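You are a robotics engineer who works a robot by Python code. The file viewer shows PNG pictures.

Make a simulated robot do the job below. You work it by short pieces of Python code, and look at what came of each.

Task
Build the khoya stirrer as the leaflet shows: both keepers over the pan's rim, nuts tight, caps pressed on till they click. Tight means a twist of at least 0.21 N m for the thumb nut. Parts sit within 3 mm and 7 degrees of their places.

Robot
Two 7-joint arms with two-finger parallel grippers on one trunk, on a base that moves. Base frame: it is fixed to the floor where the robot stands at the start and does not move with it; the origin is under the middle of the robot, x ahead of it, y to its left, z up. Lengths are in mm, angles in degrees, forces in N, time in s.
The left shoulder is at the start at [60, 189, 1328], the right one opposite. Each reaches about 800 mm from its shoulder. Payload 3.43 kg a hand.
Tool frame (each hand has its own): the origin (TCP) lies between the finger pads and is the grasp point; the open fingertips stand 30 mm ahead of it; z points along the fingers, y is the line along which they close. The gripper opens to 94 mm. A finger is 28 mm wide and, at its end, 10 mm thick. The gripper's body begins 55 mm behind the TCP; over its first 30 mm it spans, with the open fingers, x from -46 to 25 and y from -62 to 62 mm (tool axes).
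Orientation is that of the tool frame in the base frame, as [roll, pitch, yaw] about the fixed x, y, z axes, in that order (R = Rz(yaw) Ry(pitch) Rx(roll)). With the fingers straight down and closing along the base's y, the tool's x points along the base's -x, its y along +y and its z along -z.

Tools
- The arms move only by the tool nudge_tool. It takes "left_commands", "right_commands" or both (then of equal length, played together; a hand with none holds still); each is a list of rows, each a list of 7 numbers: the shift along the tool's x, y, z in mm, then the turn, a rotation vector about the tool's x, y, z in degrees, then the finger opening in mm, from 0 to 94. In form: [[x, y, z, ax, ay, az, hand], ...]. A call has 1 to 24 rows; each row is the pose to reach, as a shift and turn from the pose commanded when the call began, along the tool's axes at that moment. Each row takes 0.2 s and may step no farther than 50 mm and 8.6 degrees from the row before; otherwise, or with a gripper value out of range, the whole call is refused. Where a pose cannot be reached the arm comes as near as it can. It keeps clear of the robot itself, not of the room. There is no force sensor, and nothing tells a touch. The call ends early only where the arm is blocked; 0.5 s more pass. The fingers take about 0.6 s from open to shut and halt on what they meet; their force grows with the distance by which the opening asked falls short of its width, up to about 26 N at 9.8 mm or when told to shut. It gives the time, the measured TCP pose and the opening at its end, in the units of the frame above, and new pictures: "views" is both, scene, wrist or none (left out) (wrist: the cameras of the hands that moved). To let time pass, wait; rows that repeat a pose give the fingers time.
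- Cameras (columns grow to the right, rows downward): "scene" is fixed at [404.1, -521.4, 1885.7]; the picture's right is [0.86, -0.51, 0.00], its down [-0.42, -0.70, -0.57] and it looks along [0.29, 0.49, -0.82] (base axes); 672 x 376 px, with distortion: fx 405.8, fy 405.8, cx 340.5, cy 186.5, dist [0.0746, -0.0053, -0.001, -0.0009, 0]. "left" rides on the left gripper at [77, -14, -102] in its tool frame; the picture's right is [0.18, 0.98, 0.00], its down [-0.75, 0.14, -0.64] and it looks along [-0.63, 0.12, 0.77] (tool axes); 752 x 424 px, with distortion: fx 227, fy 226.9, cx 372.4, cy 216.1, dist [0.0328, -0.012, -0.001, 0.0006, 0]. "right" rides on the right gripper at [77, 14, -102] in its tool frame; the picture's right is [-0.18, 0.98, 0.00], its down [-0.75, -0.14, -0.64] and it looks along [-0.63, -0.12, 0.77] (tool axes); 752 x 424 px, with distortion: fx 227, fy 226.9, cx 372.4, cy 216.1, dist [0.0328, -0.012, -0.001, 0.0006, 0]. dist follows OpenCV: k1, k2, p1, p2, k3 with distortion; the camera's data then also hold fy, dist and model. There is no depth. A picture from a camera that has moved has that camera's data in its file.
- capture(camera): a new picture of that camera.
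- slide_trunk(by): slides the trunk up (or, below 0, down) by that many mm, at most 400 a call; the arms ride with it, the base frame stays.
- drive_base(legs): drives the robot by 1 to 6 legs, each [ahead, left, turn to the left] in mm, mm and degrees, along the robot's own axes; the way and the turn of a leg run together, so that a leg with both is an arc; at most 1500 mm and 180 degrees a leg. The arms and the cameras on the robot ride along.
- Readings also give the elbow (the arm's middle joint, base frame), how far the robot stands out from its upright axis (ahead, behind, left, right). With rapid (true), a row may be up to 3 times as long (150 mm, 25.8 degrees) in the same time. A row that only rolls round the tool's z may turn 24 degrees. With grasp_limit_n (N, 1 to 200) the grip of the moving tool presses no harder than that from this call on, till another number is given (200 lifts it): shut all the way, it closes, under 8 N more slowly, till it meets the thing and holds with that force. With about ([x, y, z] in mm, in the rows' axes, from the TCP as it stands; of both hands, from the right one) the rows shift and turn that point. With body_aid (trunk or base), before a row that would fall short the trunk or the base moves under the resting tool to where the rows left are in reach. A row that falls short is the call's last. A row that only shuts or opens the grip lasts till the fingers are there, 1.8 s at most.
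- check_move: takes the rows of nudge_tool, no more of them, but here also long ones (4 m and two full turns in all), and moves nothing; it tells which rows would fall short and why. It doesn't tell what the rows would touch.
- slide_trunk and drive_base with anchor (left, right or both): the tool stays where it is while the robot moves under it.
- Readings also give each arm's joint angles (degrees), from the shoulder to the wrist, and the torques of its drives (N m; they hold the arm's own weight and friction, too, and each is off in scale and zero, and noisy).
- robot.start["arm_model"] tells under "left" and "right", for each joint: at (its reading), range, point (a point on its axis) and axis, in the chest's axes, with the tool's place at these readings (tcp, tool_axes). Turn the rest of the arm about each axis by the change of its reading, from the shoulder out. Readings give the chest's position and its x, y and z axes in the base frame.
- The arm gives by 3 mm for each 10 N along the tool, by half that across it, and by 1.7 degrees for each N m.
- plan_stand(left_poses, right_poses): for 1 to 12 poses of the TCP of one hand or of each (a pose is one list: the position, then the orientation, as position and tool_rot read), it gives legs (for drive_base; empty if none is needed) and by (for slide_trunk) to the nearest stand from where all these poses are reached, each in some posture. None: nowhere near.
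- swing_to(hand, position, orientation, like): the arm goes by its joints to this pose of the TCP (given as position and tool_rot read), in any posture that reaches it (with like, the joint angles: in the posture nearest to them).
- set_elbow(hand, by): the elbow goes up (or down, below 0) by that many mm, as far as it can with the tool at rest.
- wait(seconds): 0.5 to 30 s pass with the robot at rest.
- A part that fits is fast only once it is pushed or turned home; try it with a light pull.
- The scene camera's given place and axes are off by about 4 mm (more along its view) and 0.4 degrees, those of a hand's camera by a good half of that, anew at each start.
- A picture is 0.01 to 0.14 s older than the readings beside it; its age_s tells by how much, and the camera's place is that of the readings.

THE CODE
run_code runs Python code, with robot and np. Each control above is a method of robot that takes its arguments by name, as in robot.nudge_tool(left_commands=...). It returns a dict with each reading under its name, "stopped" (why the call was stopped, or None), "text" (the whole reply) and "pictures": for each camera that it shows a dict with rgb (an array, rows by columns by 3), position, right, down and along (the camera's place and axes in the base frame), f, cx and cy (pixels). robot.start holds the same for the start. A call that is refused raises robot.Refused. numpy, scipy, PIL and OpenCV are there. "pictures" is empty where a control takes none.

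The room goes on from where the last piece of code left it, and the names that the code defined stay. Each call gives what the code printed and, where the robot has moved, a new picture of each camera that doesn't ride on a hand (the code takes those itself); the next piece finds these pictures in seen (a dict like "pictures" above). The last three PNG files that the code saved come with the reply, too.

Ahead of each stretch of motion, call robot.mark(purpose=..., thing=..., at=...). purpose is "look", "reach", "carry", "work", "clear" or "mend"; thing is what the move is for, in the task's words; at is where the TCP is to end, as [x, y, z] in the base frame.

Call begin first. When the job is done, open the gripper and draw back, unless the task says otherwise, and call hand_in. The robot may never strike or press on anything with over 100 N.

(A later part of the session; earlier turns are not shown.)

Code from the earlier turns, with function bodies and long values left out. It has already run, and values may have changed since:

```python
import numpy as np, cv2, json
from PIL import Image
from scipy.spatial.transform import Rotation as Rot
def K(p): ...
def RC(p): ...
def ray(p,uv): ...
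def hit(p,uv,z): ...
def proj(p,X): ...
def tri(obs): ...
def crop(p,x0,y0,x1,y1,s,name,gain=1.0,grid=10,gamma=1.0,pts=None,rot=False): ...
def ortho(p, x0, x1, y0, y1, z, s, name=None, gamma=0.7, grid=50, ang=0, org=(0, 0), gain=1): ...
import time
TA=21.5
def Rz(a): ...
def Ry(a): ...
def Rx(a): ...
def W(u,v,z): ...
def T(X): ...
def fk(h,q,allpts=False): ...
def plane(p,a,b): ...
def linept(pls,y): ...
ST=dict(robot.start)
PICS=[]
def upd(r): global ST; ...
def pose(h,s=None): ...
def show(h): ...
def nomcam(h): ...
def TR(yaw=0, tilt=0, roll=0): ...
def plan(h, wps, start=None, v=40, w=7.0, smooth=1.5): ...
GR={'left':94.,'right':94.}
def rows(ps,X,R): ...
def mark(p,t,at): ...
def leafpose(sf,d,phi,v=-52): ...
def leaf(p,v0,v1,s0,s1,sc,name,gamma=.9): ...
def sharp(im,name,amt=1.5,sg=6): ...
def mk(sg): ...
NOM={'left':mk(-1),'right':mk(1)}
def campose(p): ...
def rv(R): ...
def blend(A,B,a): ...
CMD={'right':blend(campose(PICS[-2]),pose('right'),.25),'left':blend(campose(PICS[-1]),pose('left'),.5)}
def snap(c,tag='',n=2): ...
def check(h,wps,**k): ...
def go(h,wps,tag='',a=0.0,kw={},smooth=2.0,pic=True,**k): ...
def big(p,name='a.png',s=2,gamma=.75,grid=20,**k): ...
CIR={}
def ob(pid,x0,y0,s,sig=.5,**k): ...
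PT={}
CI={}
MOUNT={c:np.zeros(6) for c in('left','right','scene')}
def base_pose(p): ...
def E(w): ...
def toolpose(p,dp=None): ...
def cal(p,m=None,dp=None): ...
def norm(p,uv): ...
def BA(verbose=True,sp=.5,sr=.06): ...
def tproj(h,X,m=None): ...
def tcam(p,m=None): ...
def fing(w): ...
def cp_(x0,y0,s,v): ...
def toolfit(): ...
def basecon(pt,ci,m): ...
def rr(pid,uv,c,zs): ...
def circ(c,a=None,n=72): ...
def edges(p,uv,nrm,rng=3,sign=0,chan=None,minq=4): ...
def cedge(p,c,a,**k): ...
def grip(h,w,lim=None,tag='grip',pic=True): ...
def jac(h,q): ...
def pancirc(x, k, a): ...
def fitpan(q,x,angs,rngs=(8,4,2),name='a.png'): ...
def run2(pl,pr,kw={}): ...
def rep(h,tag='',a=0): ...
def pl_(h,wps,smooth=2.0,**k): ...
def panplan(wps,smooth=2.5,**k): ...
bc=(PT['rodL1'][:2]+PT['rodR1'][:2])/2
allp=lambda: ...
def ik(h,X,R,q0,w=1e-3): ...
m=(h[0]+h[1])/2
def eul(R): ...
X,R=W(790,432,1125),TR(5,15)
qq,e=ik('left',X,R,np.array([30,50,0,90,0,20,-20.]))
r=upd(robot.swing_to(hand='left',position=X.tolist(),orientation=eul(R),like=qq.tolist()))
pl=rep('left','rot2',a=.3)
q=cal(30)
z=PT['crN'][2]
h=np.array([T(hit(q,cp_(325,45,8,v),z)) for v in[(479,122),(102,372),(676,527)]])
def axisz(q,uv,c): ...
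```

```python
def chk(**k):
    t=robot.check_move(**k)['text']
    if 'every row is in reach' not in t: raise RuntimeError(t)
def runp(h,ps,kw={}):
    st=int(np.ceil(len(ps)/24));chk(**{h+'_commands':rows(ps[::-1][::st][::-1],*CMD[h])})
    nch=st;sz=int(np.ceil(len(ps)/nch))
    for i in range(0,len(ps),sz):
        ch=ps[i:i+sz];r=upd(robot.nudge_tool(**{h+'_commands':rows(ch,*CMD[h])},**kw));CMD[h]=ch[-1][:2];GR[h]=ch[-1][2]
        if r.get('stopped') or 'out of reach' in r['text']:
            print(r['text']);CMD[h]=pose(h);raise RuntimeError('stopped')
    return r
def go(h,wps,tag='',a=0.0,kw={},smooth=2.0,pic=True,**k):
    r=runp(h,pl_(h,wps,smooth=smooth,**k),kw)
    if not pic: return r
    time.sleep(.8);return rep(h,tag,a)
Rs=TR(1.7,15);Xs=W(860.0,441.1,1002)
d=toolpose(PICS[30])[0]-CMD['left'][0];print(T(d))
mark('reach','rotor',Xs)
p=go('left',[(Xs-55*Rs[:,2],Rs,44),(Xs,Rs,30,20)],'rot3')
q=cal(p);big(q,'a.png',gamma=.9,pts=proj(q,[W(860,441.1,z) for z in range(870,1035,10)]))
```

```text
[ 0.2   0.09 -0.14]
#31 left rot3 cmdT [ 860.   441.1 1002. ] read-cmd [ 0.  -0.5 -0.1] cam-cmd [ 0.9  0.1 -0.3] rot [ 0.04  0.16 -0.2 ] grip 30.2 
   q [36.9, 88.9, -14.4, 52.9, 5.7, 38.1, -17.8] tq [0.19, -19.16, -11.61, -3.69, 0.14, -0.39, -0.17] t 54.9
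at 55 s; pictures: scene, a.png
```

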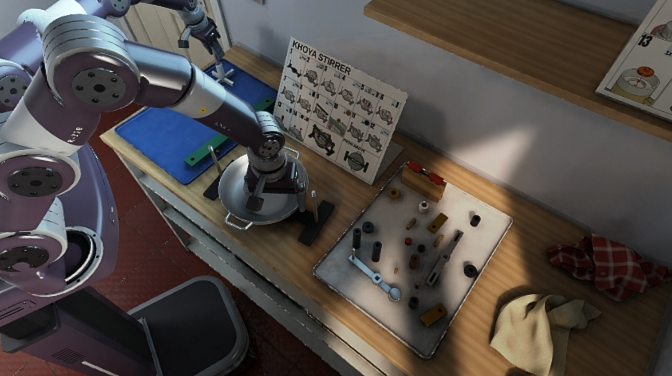

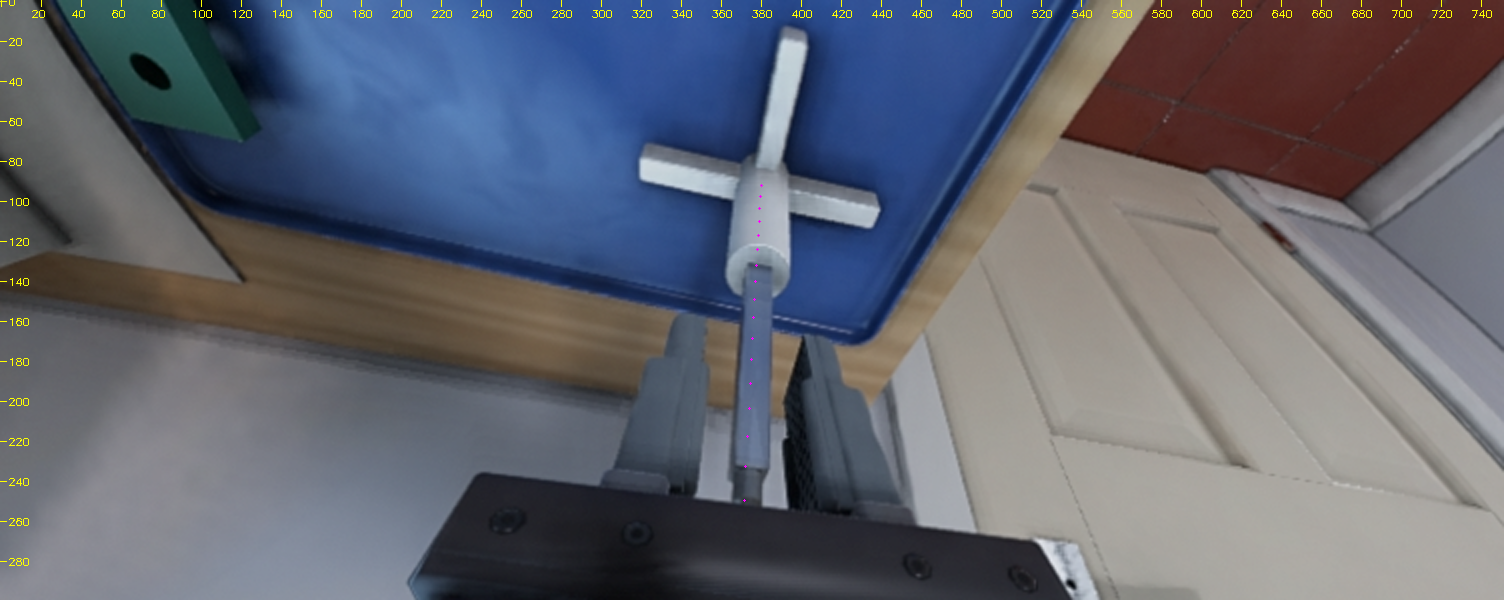

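```python
pg=grip('left',0);big(pg,'b.png',gamma=.9)
bc=(PT['rodL1'][:2]+PT['rodR1'][:2])/2;BY=np.degrees(np.arctan2(*( (PT['rodR1']-PT['rodL1'])[:2]*[1,-1])));print(bc,BY)
Rp=TR(BY,15)
mark('carry','rotor',W(*bc,1014))
p=go('left',[(Xs+[0,0,30],Rs,0,15),(W(790,380,1130),Rs,0),(W(650,80,1135),Rp,0),(W(*bc,1130),Rp,0),(W(*bc,1030),Rp,0,28)],'rot4',a=.3)
q=cal(p);big(q,'a.png',gamma=.9,pts=proj(q,np.r_[circ([*bc,954.5,124.7]),circ([*bc,877.5,58.7],n=36)]))
pr=rep('right','rot4');big(pr,'c.png')
```

```text
#32 grip grip 12.8 read-cmd [-0.9 -0.6 -0.6] cam-cmd [-0.9  0.4 -1. ] tq [0.05, -19.46, -12.22, -4.17, 0.07, -0.38, -0.09] t 55.4
[572.4  -58.11] 10.122965068074471
#33 left rot4 cmdT [ 572.4  -58.1 1030. ] read-cmd [-0.3 -0.3 -0.3] cam-cmd [-1.1  0.3 -0.3] rot [ 0.03  0.2  -0.04] grip 12.8 
   q [-33.4, 56.3, 6.1, 91.9, -35.9, 23.3, 98.0] tq [0.13, -16.62, -10.26, -2.43, -0.15, -0.04, -0.11] t 61.3
#34 right rot4 cmdT [ 480.1 -230.  1150.3] read-cmd [-0.2 -3.2  0.3] cam-cmd [ 1.6 -0.8  0.3] rot [ 0.22 -0.02 -0.05] grip 93.1 
   q [4.6, 34.1, 2.9, 109.9, 0.1, 33.1, -61.3] tq [0.08, -11.17, -7.46, -3.18, 0.01, -0.01, 0.04] t 61.3
at 61 s; pictures: scene, b.png, a.png, c.png
```

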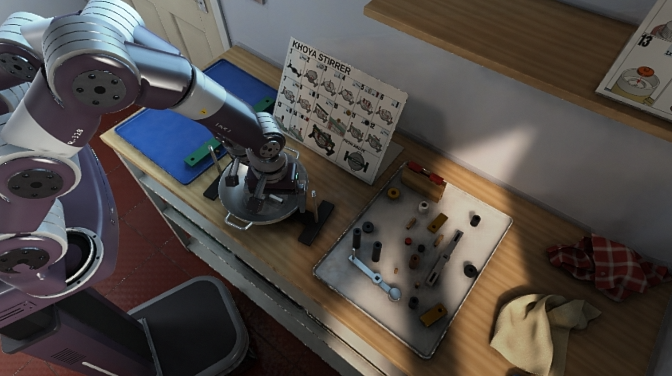

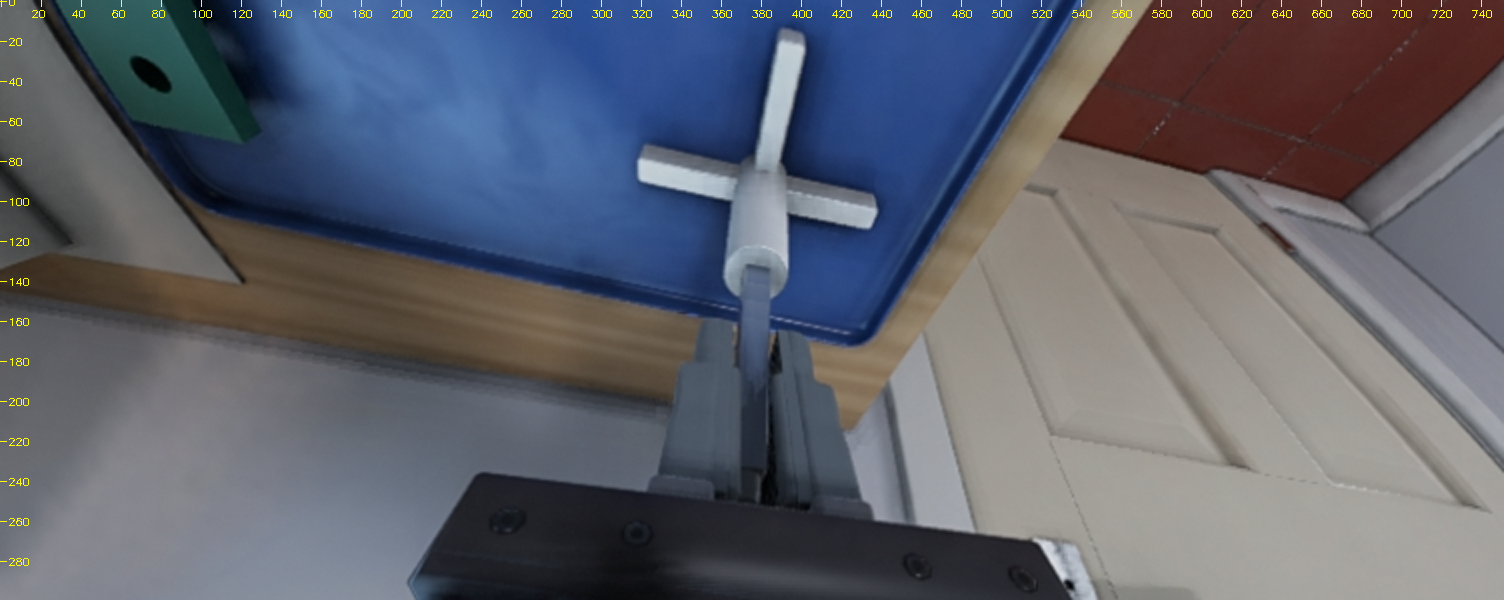

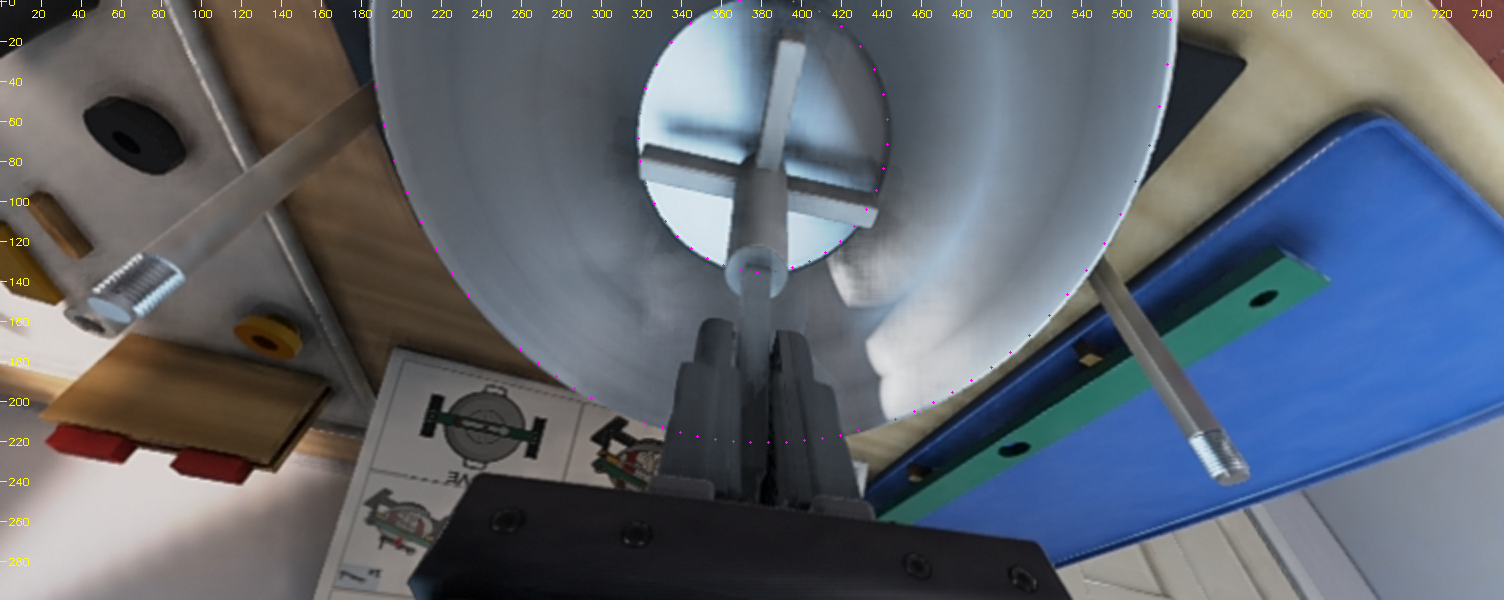

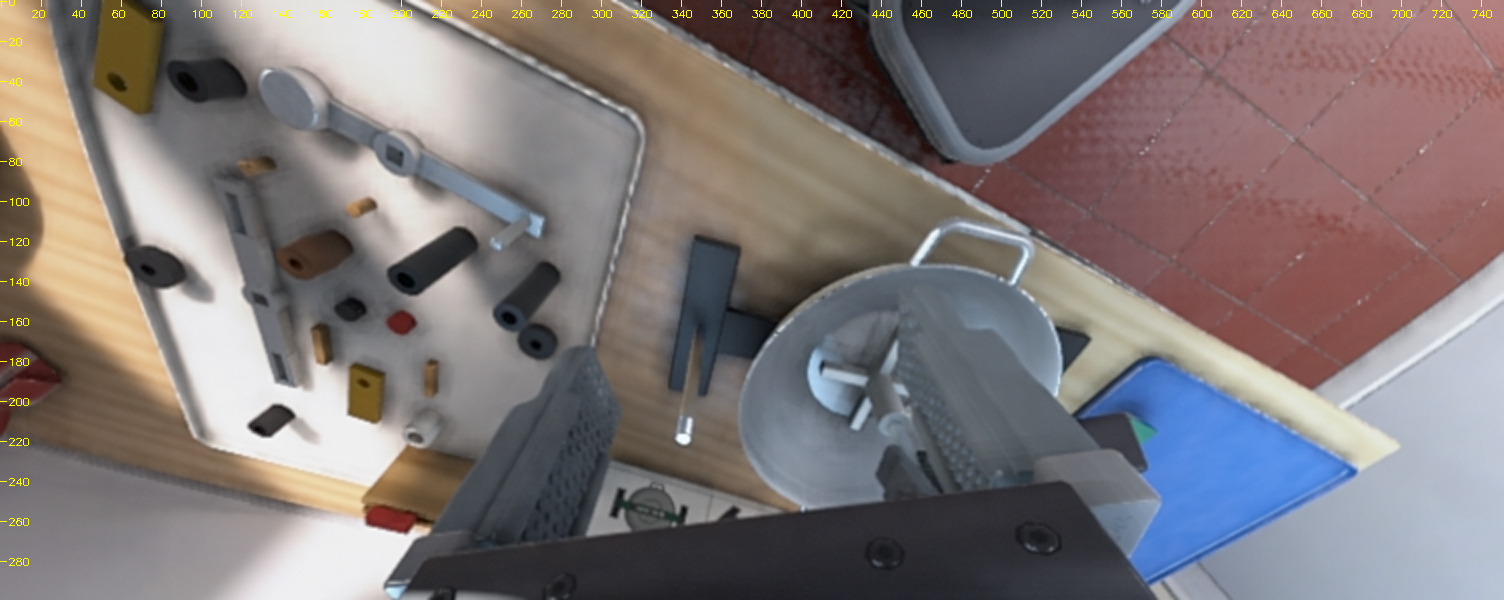

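```python
crop(cal(33),305,0,455,260,5,'a.png',gamma=.8)
a=crop(cal(33),25,100,115,180,8,'b.png');b=crop(cal(33),570,180,660,260,8,'b.png');Image.fromarray(np.hstack([a,b])).save('b.png')
a=crop(cal(31),330,110,430,260,7,'c.png',gamma=.6);b=crop(cal(32),330,110,430,260,7,'c.png',gamma=.6);Image.fromarray(np.hstack([a,b])).save('c.png')
```

```text
at 61 s; pictures: a.png, b.png, c.png
```

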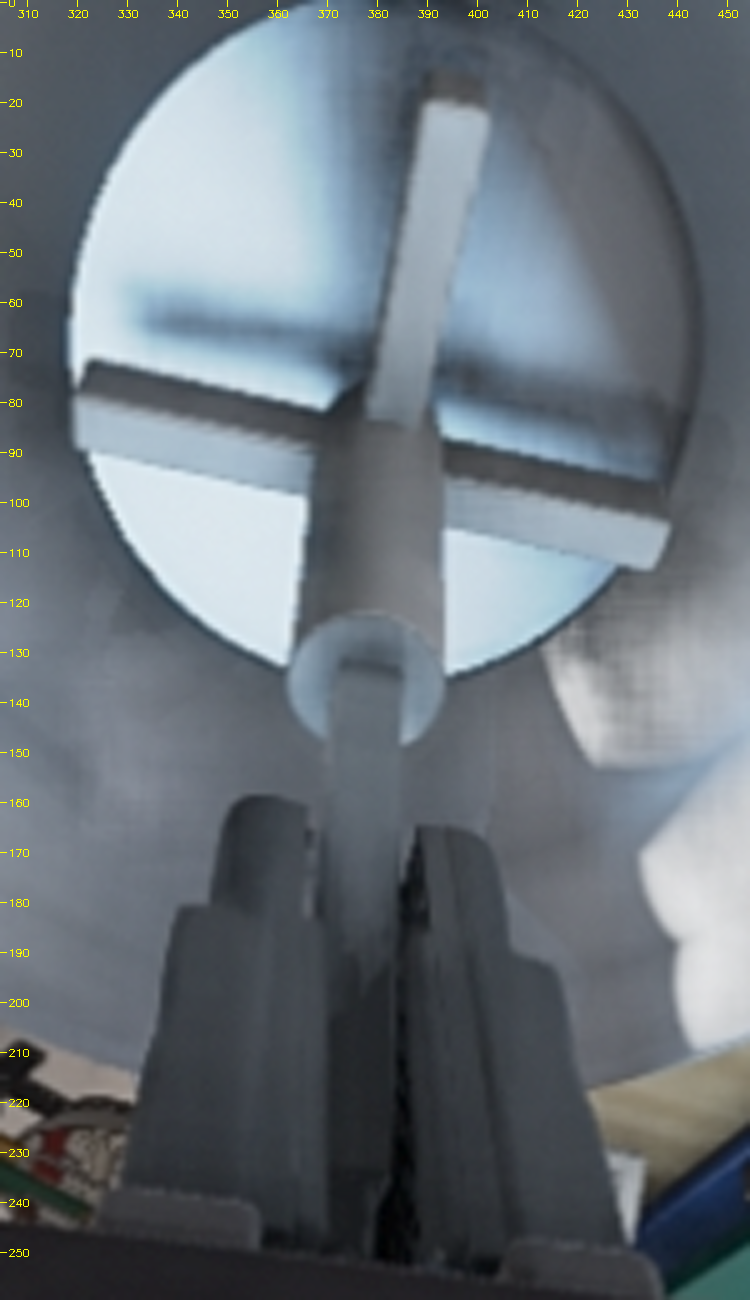

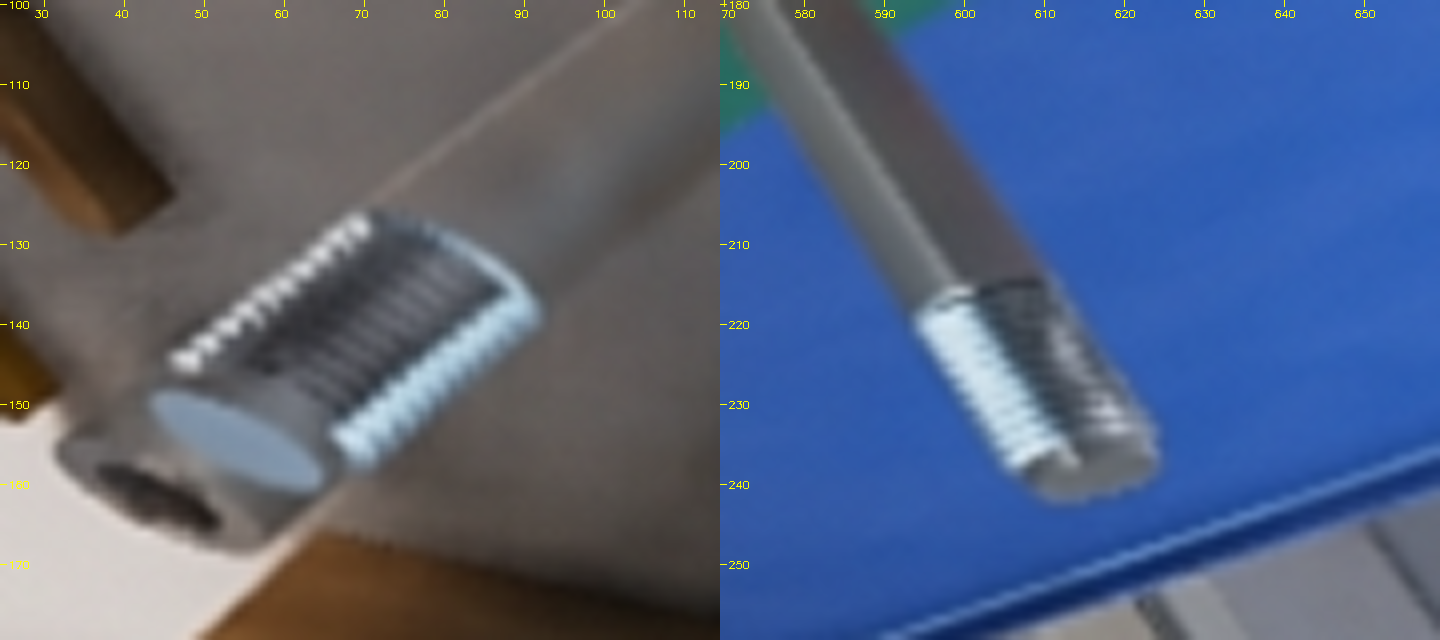

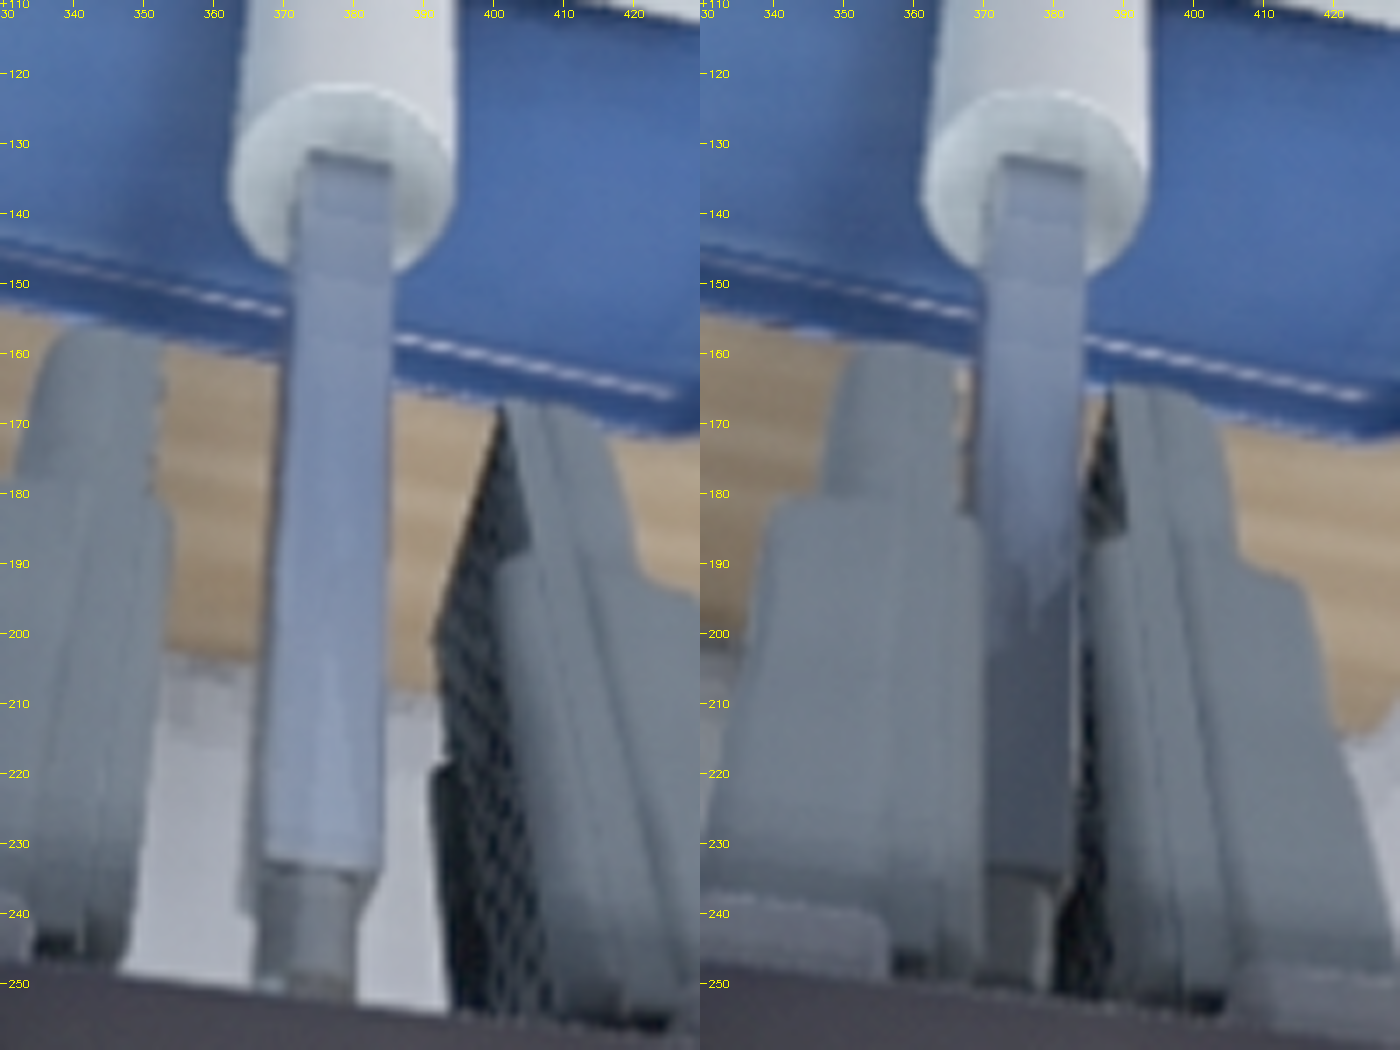

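```python
CI['rim2']=np.array([*bc,954.5,124.7]);CI['floor2']=np.array([*bc,877.5,58.7])
q=cal(33)
CIR[33,'rim2']=(cedge(q,CI['rim2'],np.r_[np.arange(-100,-10,10),np.arange(35,130,10)],sign=-1),.5)
CIR[33,'floor2']=(cedge(q,CI['floor2'],np.r_[np.arange(-125,-70,10),np.arange(-40,-10,10),30,40,50,110,120,130],sign=-1),.5)
q=cal(29)
CIR[29,'rim2']=(cedge(q,CI['rim2'],np.r_[np.arange(-100,-10,12),130,140,150,165,190],sign=0),.6)
CIR[29,'floor2']=(cedge(q,CI['floor2'],np.r_[np.arange(-90,30,15)],sign=-1),.5)
ob(33,25,100,8,.7,rodR1=(237,441));ob(33,570,180,8,.7,rodL1=(372,470))
ob(33,0,0,2,.8,brN=(1264,298),brM=(1014,450),LNO=(1247,64))
BA(['rim2','floor2','rodL1','rodR1'])
bc=(PT['rodL1'][:2]+PT['rodR1'][:2])/2;print('bc',bc)
q=cal(33);X,R=toolpose(PICS[33]);print(T(X))
z=PT['crN'][2]+28.3
h=np.array([T(hit(q,cp_(305,0,5,v),z)) for v in[(456,105),(75,420),(660,546)]]);print(h,np.degrees(np.arctan2(h[2,1]-h[1,1],h[2,0]-h[1,0]))-90,(h[1]+h[2])/2)
print('hub',T(hit(q,cp_(305,0,5,(366,682)),935.1+28.3)))
tq=tcam(PICS[32])
for x0,y0,s,a,b in[(330,110,7,(255,350),(412,381)),(330,110,7,(160,338),(502,402))]: print(hit(tq,cp_(x0,y0,s,a),30),hit(tq,cp_(x0,y0,s,b),30))
```

```text
rms 0.72 bad {(9, 'RNI'): [-3.0, 0.2]} {('x', 0): np.float64(3.1)}
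left [ 2.65 -1.45 -3.98 -0.11  0.1  -0.04] +- [0.53 0.23 0.97 0.07 0.05 0.05]
right [-2.6  -1.17  3.41 -0.17  0.05 -0.01] +- [0.51 0.22 0.95 0.08 0.06 0.05]
scene [ 1.73 -3.29  4.01 -0.31 -0.2   0.16] +- [2.61 1.9  3.05 0.13 0.12 0.1 ]
rodL1 [ 543.22  104.3  1025.93] +- [0.59 0.38 1.01]
rodR1 [ 601.59 -220.15 1025.96] +- [0.77 0.46 1.02]
floor2 [572.47 -59.24 878.69  57.95] +- [0.86 0.53 1.75 0.36]
rim2 [572.79 -57.65 954.83 125.67] +- [0.82 0.5  1.26 0.55]
bc [572.4  -57.93]
[ 571.78  -58.31 1029.56]
[[ 518.63  -67.62  906.48]
 [ 579.87 -110.7   906.48]
 [ 561.9    -5.98  906.48]] 9.73622177808491 [570.89 -58.34 906.48]
hub [570.66 -58.51 963.4 ]
[14.06 -7.58 30.  ] [13.68  7.35 30.  ]
[ 13.61 -16.32  30.  ] [13.13 16.17 30.  ]
at 61 s; pictures: none, as the robot has not moved
```

```python
X0=CMD['left'][0];Xt=X0+W(1.7,.2,0);Xt[2]=1014.0
p=go('left',[(Xt+[0,0,6],None,0,6),(Xt,None,0,3)],'rot5')
q=cal(p);crop(q,305,0,455,260,5,'a.png',gamma=.8,pts=proj(q,circ(CI['floor2'],n=36)))
```

```text
#35 left rot5 cmdT [ 573.9  -57.9 1014. ] read-cmd [-1.2 -0.5  2.2] cam-cmd [-1.3  0.5  2.1] rot [-0.08  0.12  0.04] grip 12.8 
   q [-33.3, 58.2, 6.8, 90.2, -37.4, 22.5, 99.5] tq [-0.13, -14.83, -9.53, -2.44, -0.1, -0.12, -0.13] t 62.8
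at 63 s; pictures: scene, a.png
```

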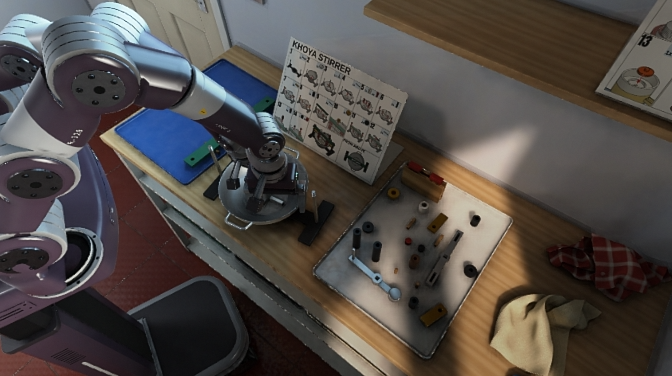

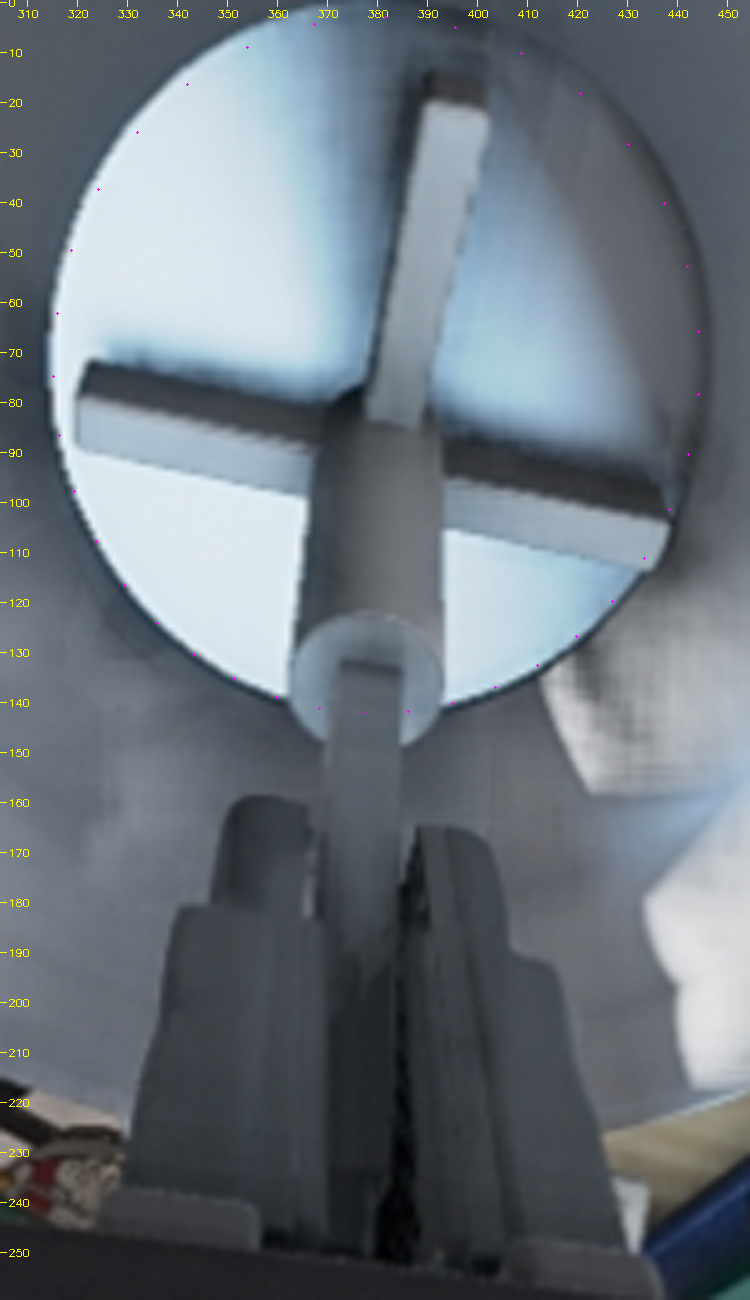

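```python
def fitc(xy):
    A=np.c_[2*xy,np.ones(len(xy))];s=np.linalg.lstsq(A,(xy**2).sum(1),rcond=None)[0];return np.r_[s[:2],np.sqrt(s[2]+s[:2]@s[:2])]
fl=np.array([T(hit(q,cp_(305,0,5,v),878.5)) for v in[(46,350),(85,175),(180,60),(300,4),(480,15),(620,105),(712,350),(680,490),(560,660),(460,707),(260,695),(130,585),(70,470)]])
c=fitc(fl[:,:2]);print(c,(np.linalg.norm(fl[:,:2]-c[:2],axis=1)-c[2]).round(1))
ft=np.array([T(hit(q,cp_(305,0,5,v),878.5)) for v in[(457,73),(90,359),(660,483)]]);print(ft)
ex=np.array([np.cos(np.radians(BY)),np.sin(np.radians(BY))]);print('centre by side arms',(ft[1]+ft[2])[:2]/2+4.5*ex,'by near arm',ft[0,:2]+np.linalg.norm(ft[1]-ft[2])/2*ex,np.linalg.norm(ft[1]-ft[2]))
print(T(hit(q,cp_(305,0,5,(366,682)),935.1+14.2)))
```

```text
[571.5  -59.07  59.38] [ 0.2  0.9  0.8  0.2 -0.4 -0.2 -0.1 -1.3  0.8  0.8  0.7 -1.4 -1.2]
[[ 519.79  -66.98  878.5 ]
 [ 577.4  -110.72  878.5 ]
 [ 558.94   -6.59  878.5 ]]
centre by side arms [572.6  -57.86] by near arm [571.84 -57.68] 105.74611572178242
[571.9  -58.06 949.3 ]
at 63 s; pictures: none, as the robot has not moved
```

```python
X0,R0_=CMD['left']
mark('clear','rotor',W(470,10,1170))
p=go('left',[(X0+[0,0,2],None,34,1),(X0+[0,0,2]-45*R0_[:,2],None,40,25),(W(470,10,1170),TR(0,20),70)],'rot6',a=.5)
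q=cal(p);big(q,'a.png',gamma=.8,pts=proj(q,np.r_[circ(CI['rim2']),[W(*bc,z) for z in(949.3,1045.2)],allp()]))
print('bin',T(hit(cal(2),[(228,55),(190,80),(215,5)],0)),'wall',T(hit(cal(2),[(200,85),(280,165)],0)),T(hit(cal(1),[(115,5),(180,108)],0)))
print('left wall',T(hit(cal(11),[(570,240),(750,110)],0)))
```

```text
#36 left rot6 cmdT [ 470.   10. 1170.] read-cmd [1.  1.2 0.2] cam-cmd [-0.3  1.9  1.3] rot [ 0.12 -0.21  0.13] grip 70.1 
   q [-43.5, 18.5, 13.3, 123.0, -49.8, 24.3, 110.9] tq [0.12, -9.42, -8.22, -2.19, -0.09, 0.11, -0.19] t 65.8
bin [[  -89.55  -857.19     0.  ]
 [ -124.29 -1105.39     0.  ]
 [ -225.56  -753.34     0.  ]] wall [[  -85.77 -1084.09     0.  ]
 [  433.82 -1077.66     0.  ]] [[    8.5  -1082.56     0.  ]
 [  420.77 -1101.18     0.  ]]
left wall [[ 994.34 1814.11    0.  ]
 [ 114.72 1805.42    0.  ]]
at 66 s; pictures: scene, a.png
```

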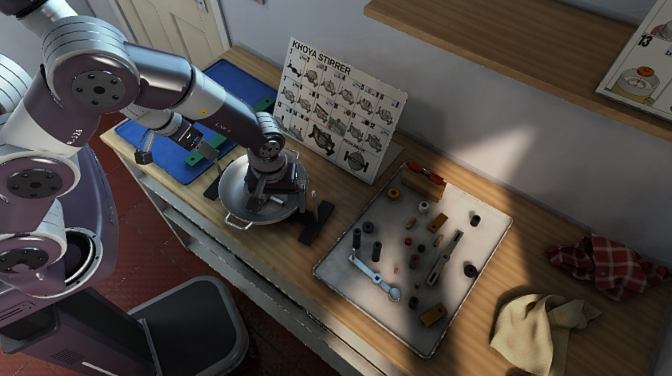

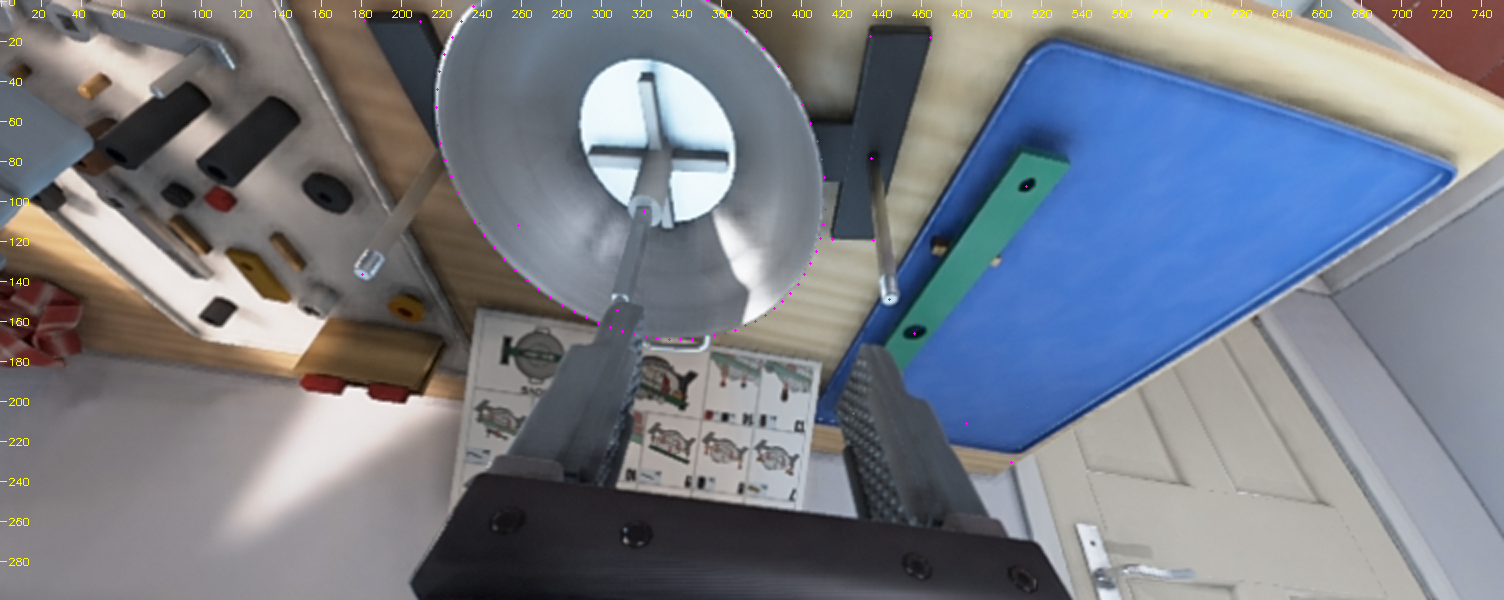

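```python
def chest(s=None):
    s=s or ST;return np.array(s['chest position'],float),np.array(s['chest axes'],float).T
def drive_to(u,v,a):
    c,C=chest();hd=np.degrees(np.arctan2(C[1,0],C[0,0]));x,y,_=ST['robot x, y, heading']
    cur=np.array([c[0],c[1],0])-2*Rz(hd)[:,0];th=TA+a-hd
    ch=Rz(-hd)@(W(u,v,0)-cur);k=1 if abs(th)<1e-3 else np.radians(th/2)/np.sin(np.radians(th/2))
    b=Rz(-th/2)@ch*k;leg=[float(b[0]),float(b[1]),float(th)];print(T(cur),leg)
    return leg
def after_drive(old):
    # carry the commanded poses along with the base, then blend with readings
    (x0,y0,h0),(x1,y1,h1)=old['robot x, y, heading'],ST['robot x, y, heading'];D=Rz(h1-h0)
    time.sleep(.8);out={}
    for h in CMD:
        X,R=CMD[h];CMD[h]=(D@(X-[x0,y0,0])+[x1,y1,0],D@R);out[h]=rep(h,'drive',a=.8);out[h]['nocmd']=True
    return out
leg=drive_to(166,-373,75)
mark('reach','blade arm',W(730,-560,905))
old=dict(ST);r=upd(robot.drive_base(legs=[leg]));print(r['text']);print(T(chest()[0]))
o=after_drive(old)
q=cal(o['right']);big(q,'a.png',pts=proj(q,np.r_[circ(CI['rim2']),allp()]))
```

```text
[141.61 138.76   0.  ] [-235.00281370046133, -528.5770995975137, 96.60313229174076]
time: 70.3
left_position: [256.8, 59.2, 1169.9]
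left_tool_rot: [-179.9, 20.1, -63.1]
left_grip_width: 70.1
left_joint angles: [-43.5, 18.6, 13.3, 123.0, -49.7, 24.3, 110.8]
left_joint torques: [-0.2, -10.31, -8.01, -1.97, -0.12, 0.13, -0.09]
left_elbow: [198.3, -121.0, 1594.9]
right_position: [469.1, 176.1, 1149.5]
right_tool_rot: [179.8, 0.0, -28.3]
right_grip_width: 93.1
right_joint angles: [4.6, 34.3, 2.8, 109.7, 0.1, 33.2, -61.3]
right_joint torques: [0.45, -11.51, -7.51, -2.99, 0.13, -0.02, -0.01]
right_elbow: [472.1, -5.0, 1564.0]
trunk travel left (down, up): [-899.0, 91.0]
robot x, y, heading: [291.2, -291.9, 95.1]
stands out: [510.0, 251.0, 281.0, 302.0]
chest position: [289.9, -291.2, 1325.7]
chest axes: [[-0.0902, 0.9959, -0.0018], [-0.9959, -0.0902, 0.0002], [0.0, 0.0018, 1.0]]
cut short: leg 1
[ 163.   -377.19 1325.7 ]
#37 right drive cmdT [ 500.9   -7.1 1150.3] read-cmd [ 0.1 -0.9 -0.8] cam-cmd [0.3 0.7 0.7] rot [-0.04  0.08  0.19] grip 93.1 
   q [4.6, 34.3, 2.8, 109.7, 0.1, 33.2, -61.3] tq [0.45, -11.51, -7.51, -2.99, 0.13, -0.02, -0.01] t 70.3
#38 left drive cmdT [ 262.   -38.1 1170.5] read-cmd [-1.3 -0.9 -0.6] cam-cmd [-1.8  0.2  1.1] rot [0.11 0.02 0.32] grip 70.1 
   q [-43.5, 18.6, 13.3, 123.0, -49.7, 24.3, 110.8] tq [-0.2, -10.31, -8.01, -1.97, -0.12, 0.13, -0.09] t 70.3
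at 70 s; pictures: scene, a.png
```

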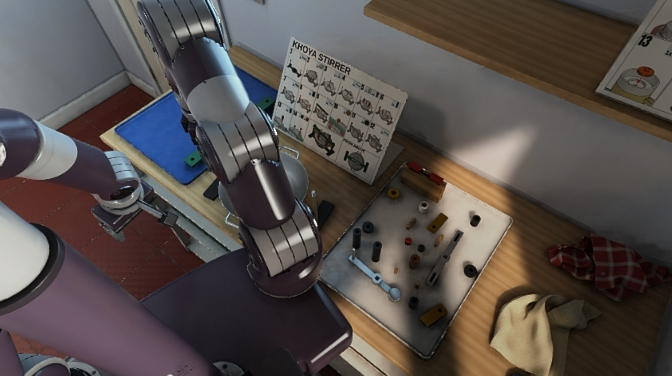

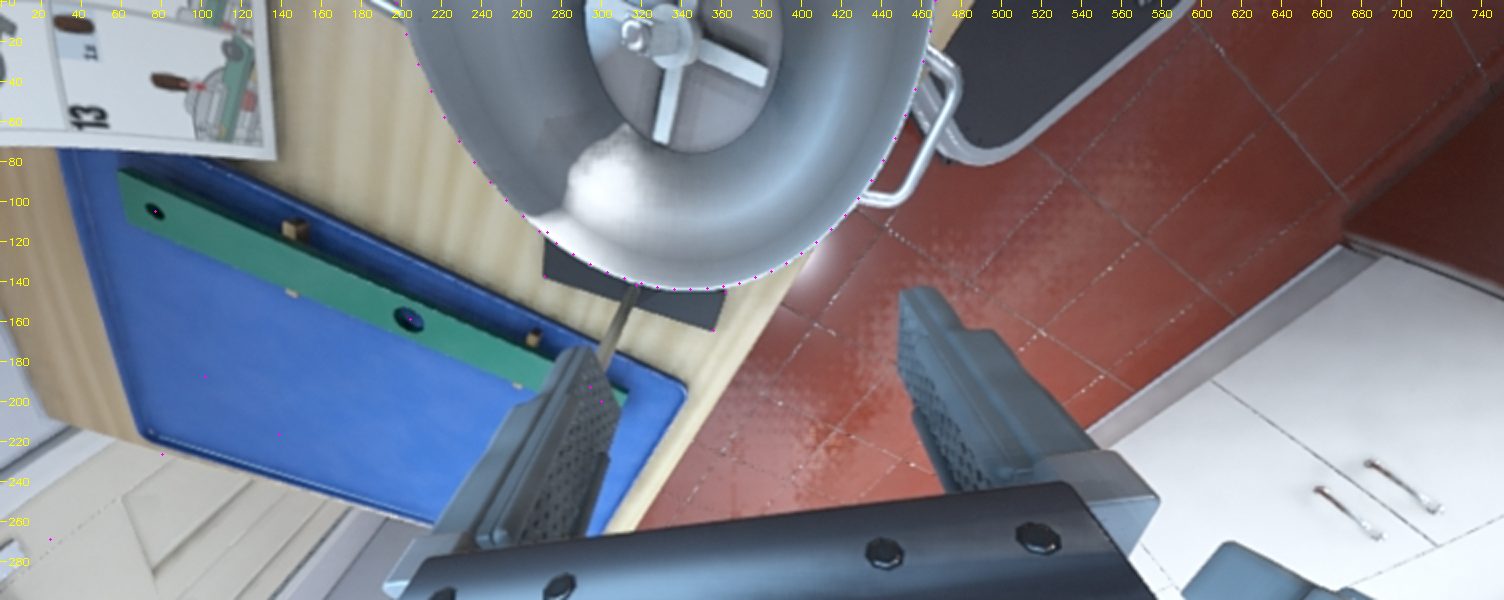

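```python
def lookpose(h,cpos,target,up_off):
    # tool with y level, whose z points up_off degrees below the line from camera to target
    d=np.array(target,float)-cpos;az=np.degrees(np.arctan2(d[1],d[0]));el=np.degrees(np.arctan2(d[2],np.hypot(*d[:2])))
    R=TR(az,90+el-up_off);return W(*cpos)-R@(NOM[h][0]+MOUNT[h][:3]),R
XLp,RLp=lookpose('left',np.array([250,-70,1065.]),[572,-58,1000],12)
print(T(XLp),T(XLp-205*RLp[:,2]),T(XLp+30*RLp[:,2]))
print(ik('left',XLp,RLp,np.array(ST['left_joint angles'])))
wr=[(W(560,-230,1140),TR(15),94),(W(640,-440,1040),TR(-10),94)]
a,b=pl_('left',[(XLp,RLp,94)]),pl_('right',wr);n=max(len(a),len(b));print(len(a),len(b))
print(robot.check_move(left_commands=rows((a+[a[-1]]*24)[:n],*CMD['left']),right_commands=rows((b+[b[-1]]*24)[:n],*CMD['right']))['text'])
for X,R in[(W(640,-440,1040),TR(-10)),(W(767,-563,905),TR(0)),(W(566,-23,1100),TR(100)),(W(566,-23,980),TR(100)),(W(543,104,1125),TR(70)),(W(600,-220,1125),TR(30)),(W(600,-220,975),TR(30)),(W(885,-572,900),TR(-20)),(W(905,-349,950),TR(90)),(W(581,-616,900),TR(-20))]:
    print(T(X).round(),ik('right',X,R,np.array([60,50,10,90,0,30,0.])))
```

```text
[ 378.16  -49.36 1096.35] [ 190.16  -56.37 1177.78] [ 405.67  -48.34 1084.44]
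(array([-25.9,  31.6,  50.9,  96.3, -46. , -65.8,   0.9]), np.float64(0.0))
17 25
Traceback (most recent call last):
  File "code52", line 11, in <module>
    print(robot.check_move(left_commands=rows((a+[a[-1]]*24)[:n],*CMD['left']),right_commands=rows((b+[b[-1]]*24)[:n],*CMD['right']))['text'])
          ~~~~~~~~~~~~~~~~^^^^^^^^^^^^^^^^^^^^^^^^^^^^^^^^^^^^^^^^^^^^^^^^^^^^^^^^^^^^^^^^^^^^^^^^^^^^^^^^^^^^^^^^^^^^^^^^^^^^^^^^^^^
Refused: the rows must be a list of 1 to 24 entries
at 70 s; pictures: none, as the robot has not moved
```

```python
crop(cal(29),10,0,300,270,5,'a.png',gamma=.6)
crop(cal(10),110,90,400,280,5,'b.png',gamma=.6)
for X,R in[(W(640,-440,1040),TR(-10)),(W(767,-563,905),TR(0)),(W(566,-23,1100),TR(100)),(W(566,-23,980),TR(100)),(W(543,104,1125),TR(70)),(W(600,-220,1125),TR(30)),(W(600,-220,975),TR(30)),(W(885,-572,900),TR(-20)),(W(905,-349,950),TR(90)),(W(581,-616,900),TR(-20))]:
    print(T(X).round(),ik('right',X,R,np.array([60,50,10,90,0,30,0.])))
```

```text
[ 640. -440. 1040.] (array([ 87. ,  33.4,  24.5, 119.5,   1.1,   2.6,  -4.5]), np.float64(0.0))
[ 767. -563.  905.] (array([ 98.6,  74.5,  10.6,  72.7,   0.1,  22.2, -25.1]), np.float64(0.0))
[ 566.  -23. 1100.] (array([ 14.1,  39.1,  11. , 100.7,   0. ,  29.2, -40.4]), np.float64(0.0))
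[566. -23. 980.] (array([ 14. ,  55.8,  15.5,  91.3,   0. ,  17.3, -40.4]), np.float64(0.0))
[ 543.  104. 1125.] (array([ 4.6, 55.1,  1. , 73.7,  0. , 50.2, -0.9]), np.float64(0.0))
[ 600. -220. 1125.] (array([ 41. ,  20.1,  16.8, 127.3,   0.1,  15.7,   2.6]), np.float64(0.0))
[ 600. -220.  975.] (array([ 41. ,  44.5,  28.5, 111.9,  -0.4,  -4.9,   3.1]), np.float64(0.0))
[ 885. -572.  900.] (array([ 94.4, 108. , -12.3,  28. ,   0.1,  54.5,  -0.7]), np.float64(6.98))
[ 905. -349.  950.] (array([ 71.1,  88.5,  -3.2,  46.2,   0.1,  48.4, -87.4]), np.float64(0.0))
[ 581. -616.  900.] (array([121.4,  58.2,  31.7,  90.3, -13.5,  -0.2, -14.2]), np.float64(0.0))
at 70 s; pictures: a.png, b.png
```

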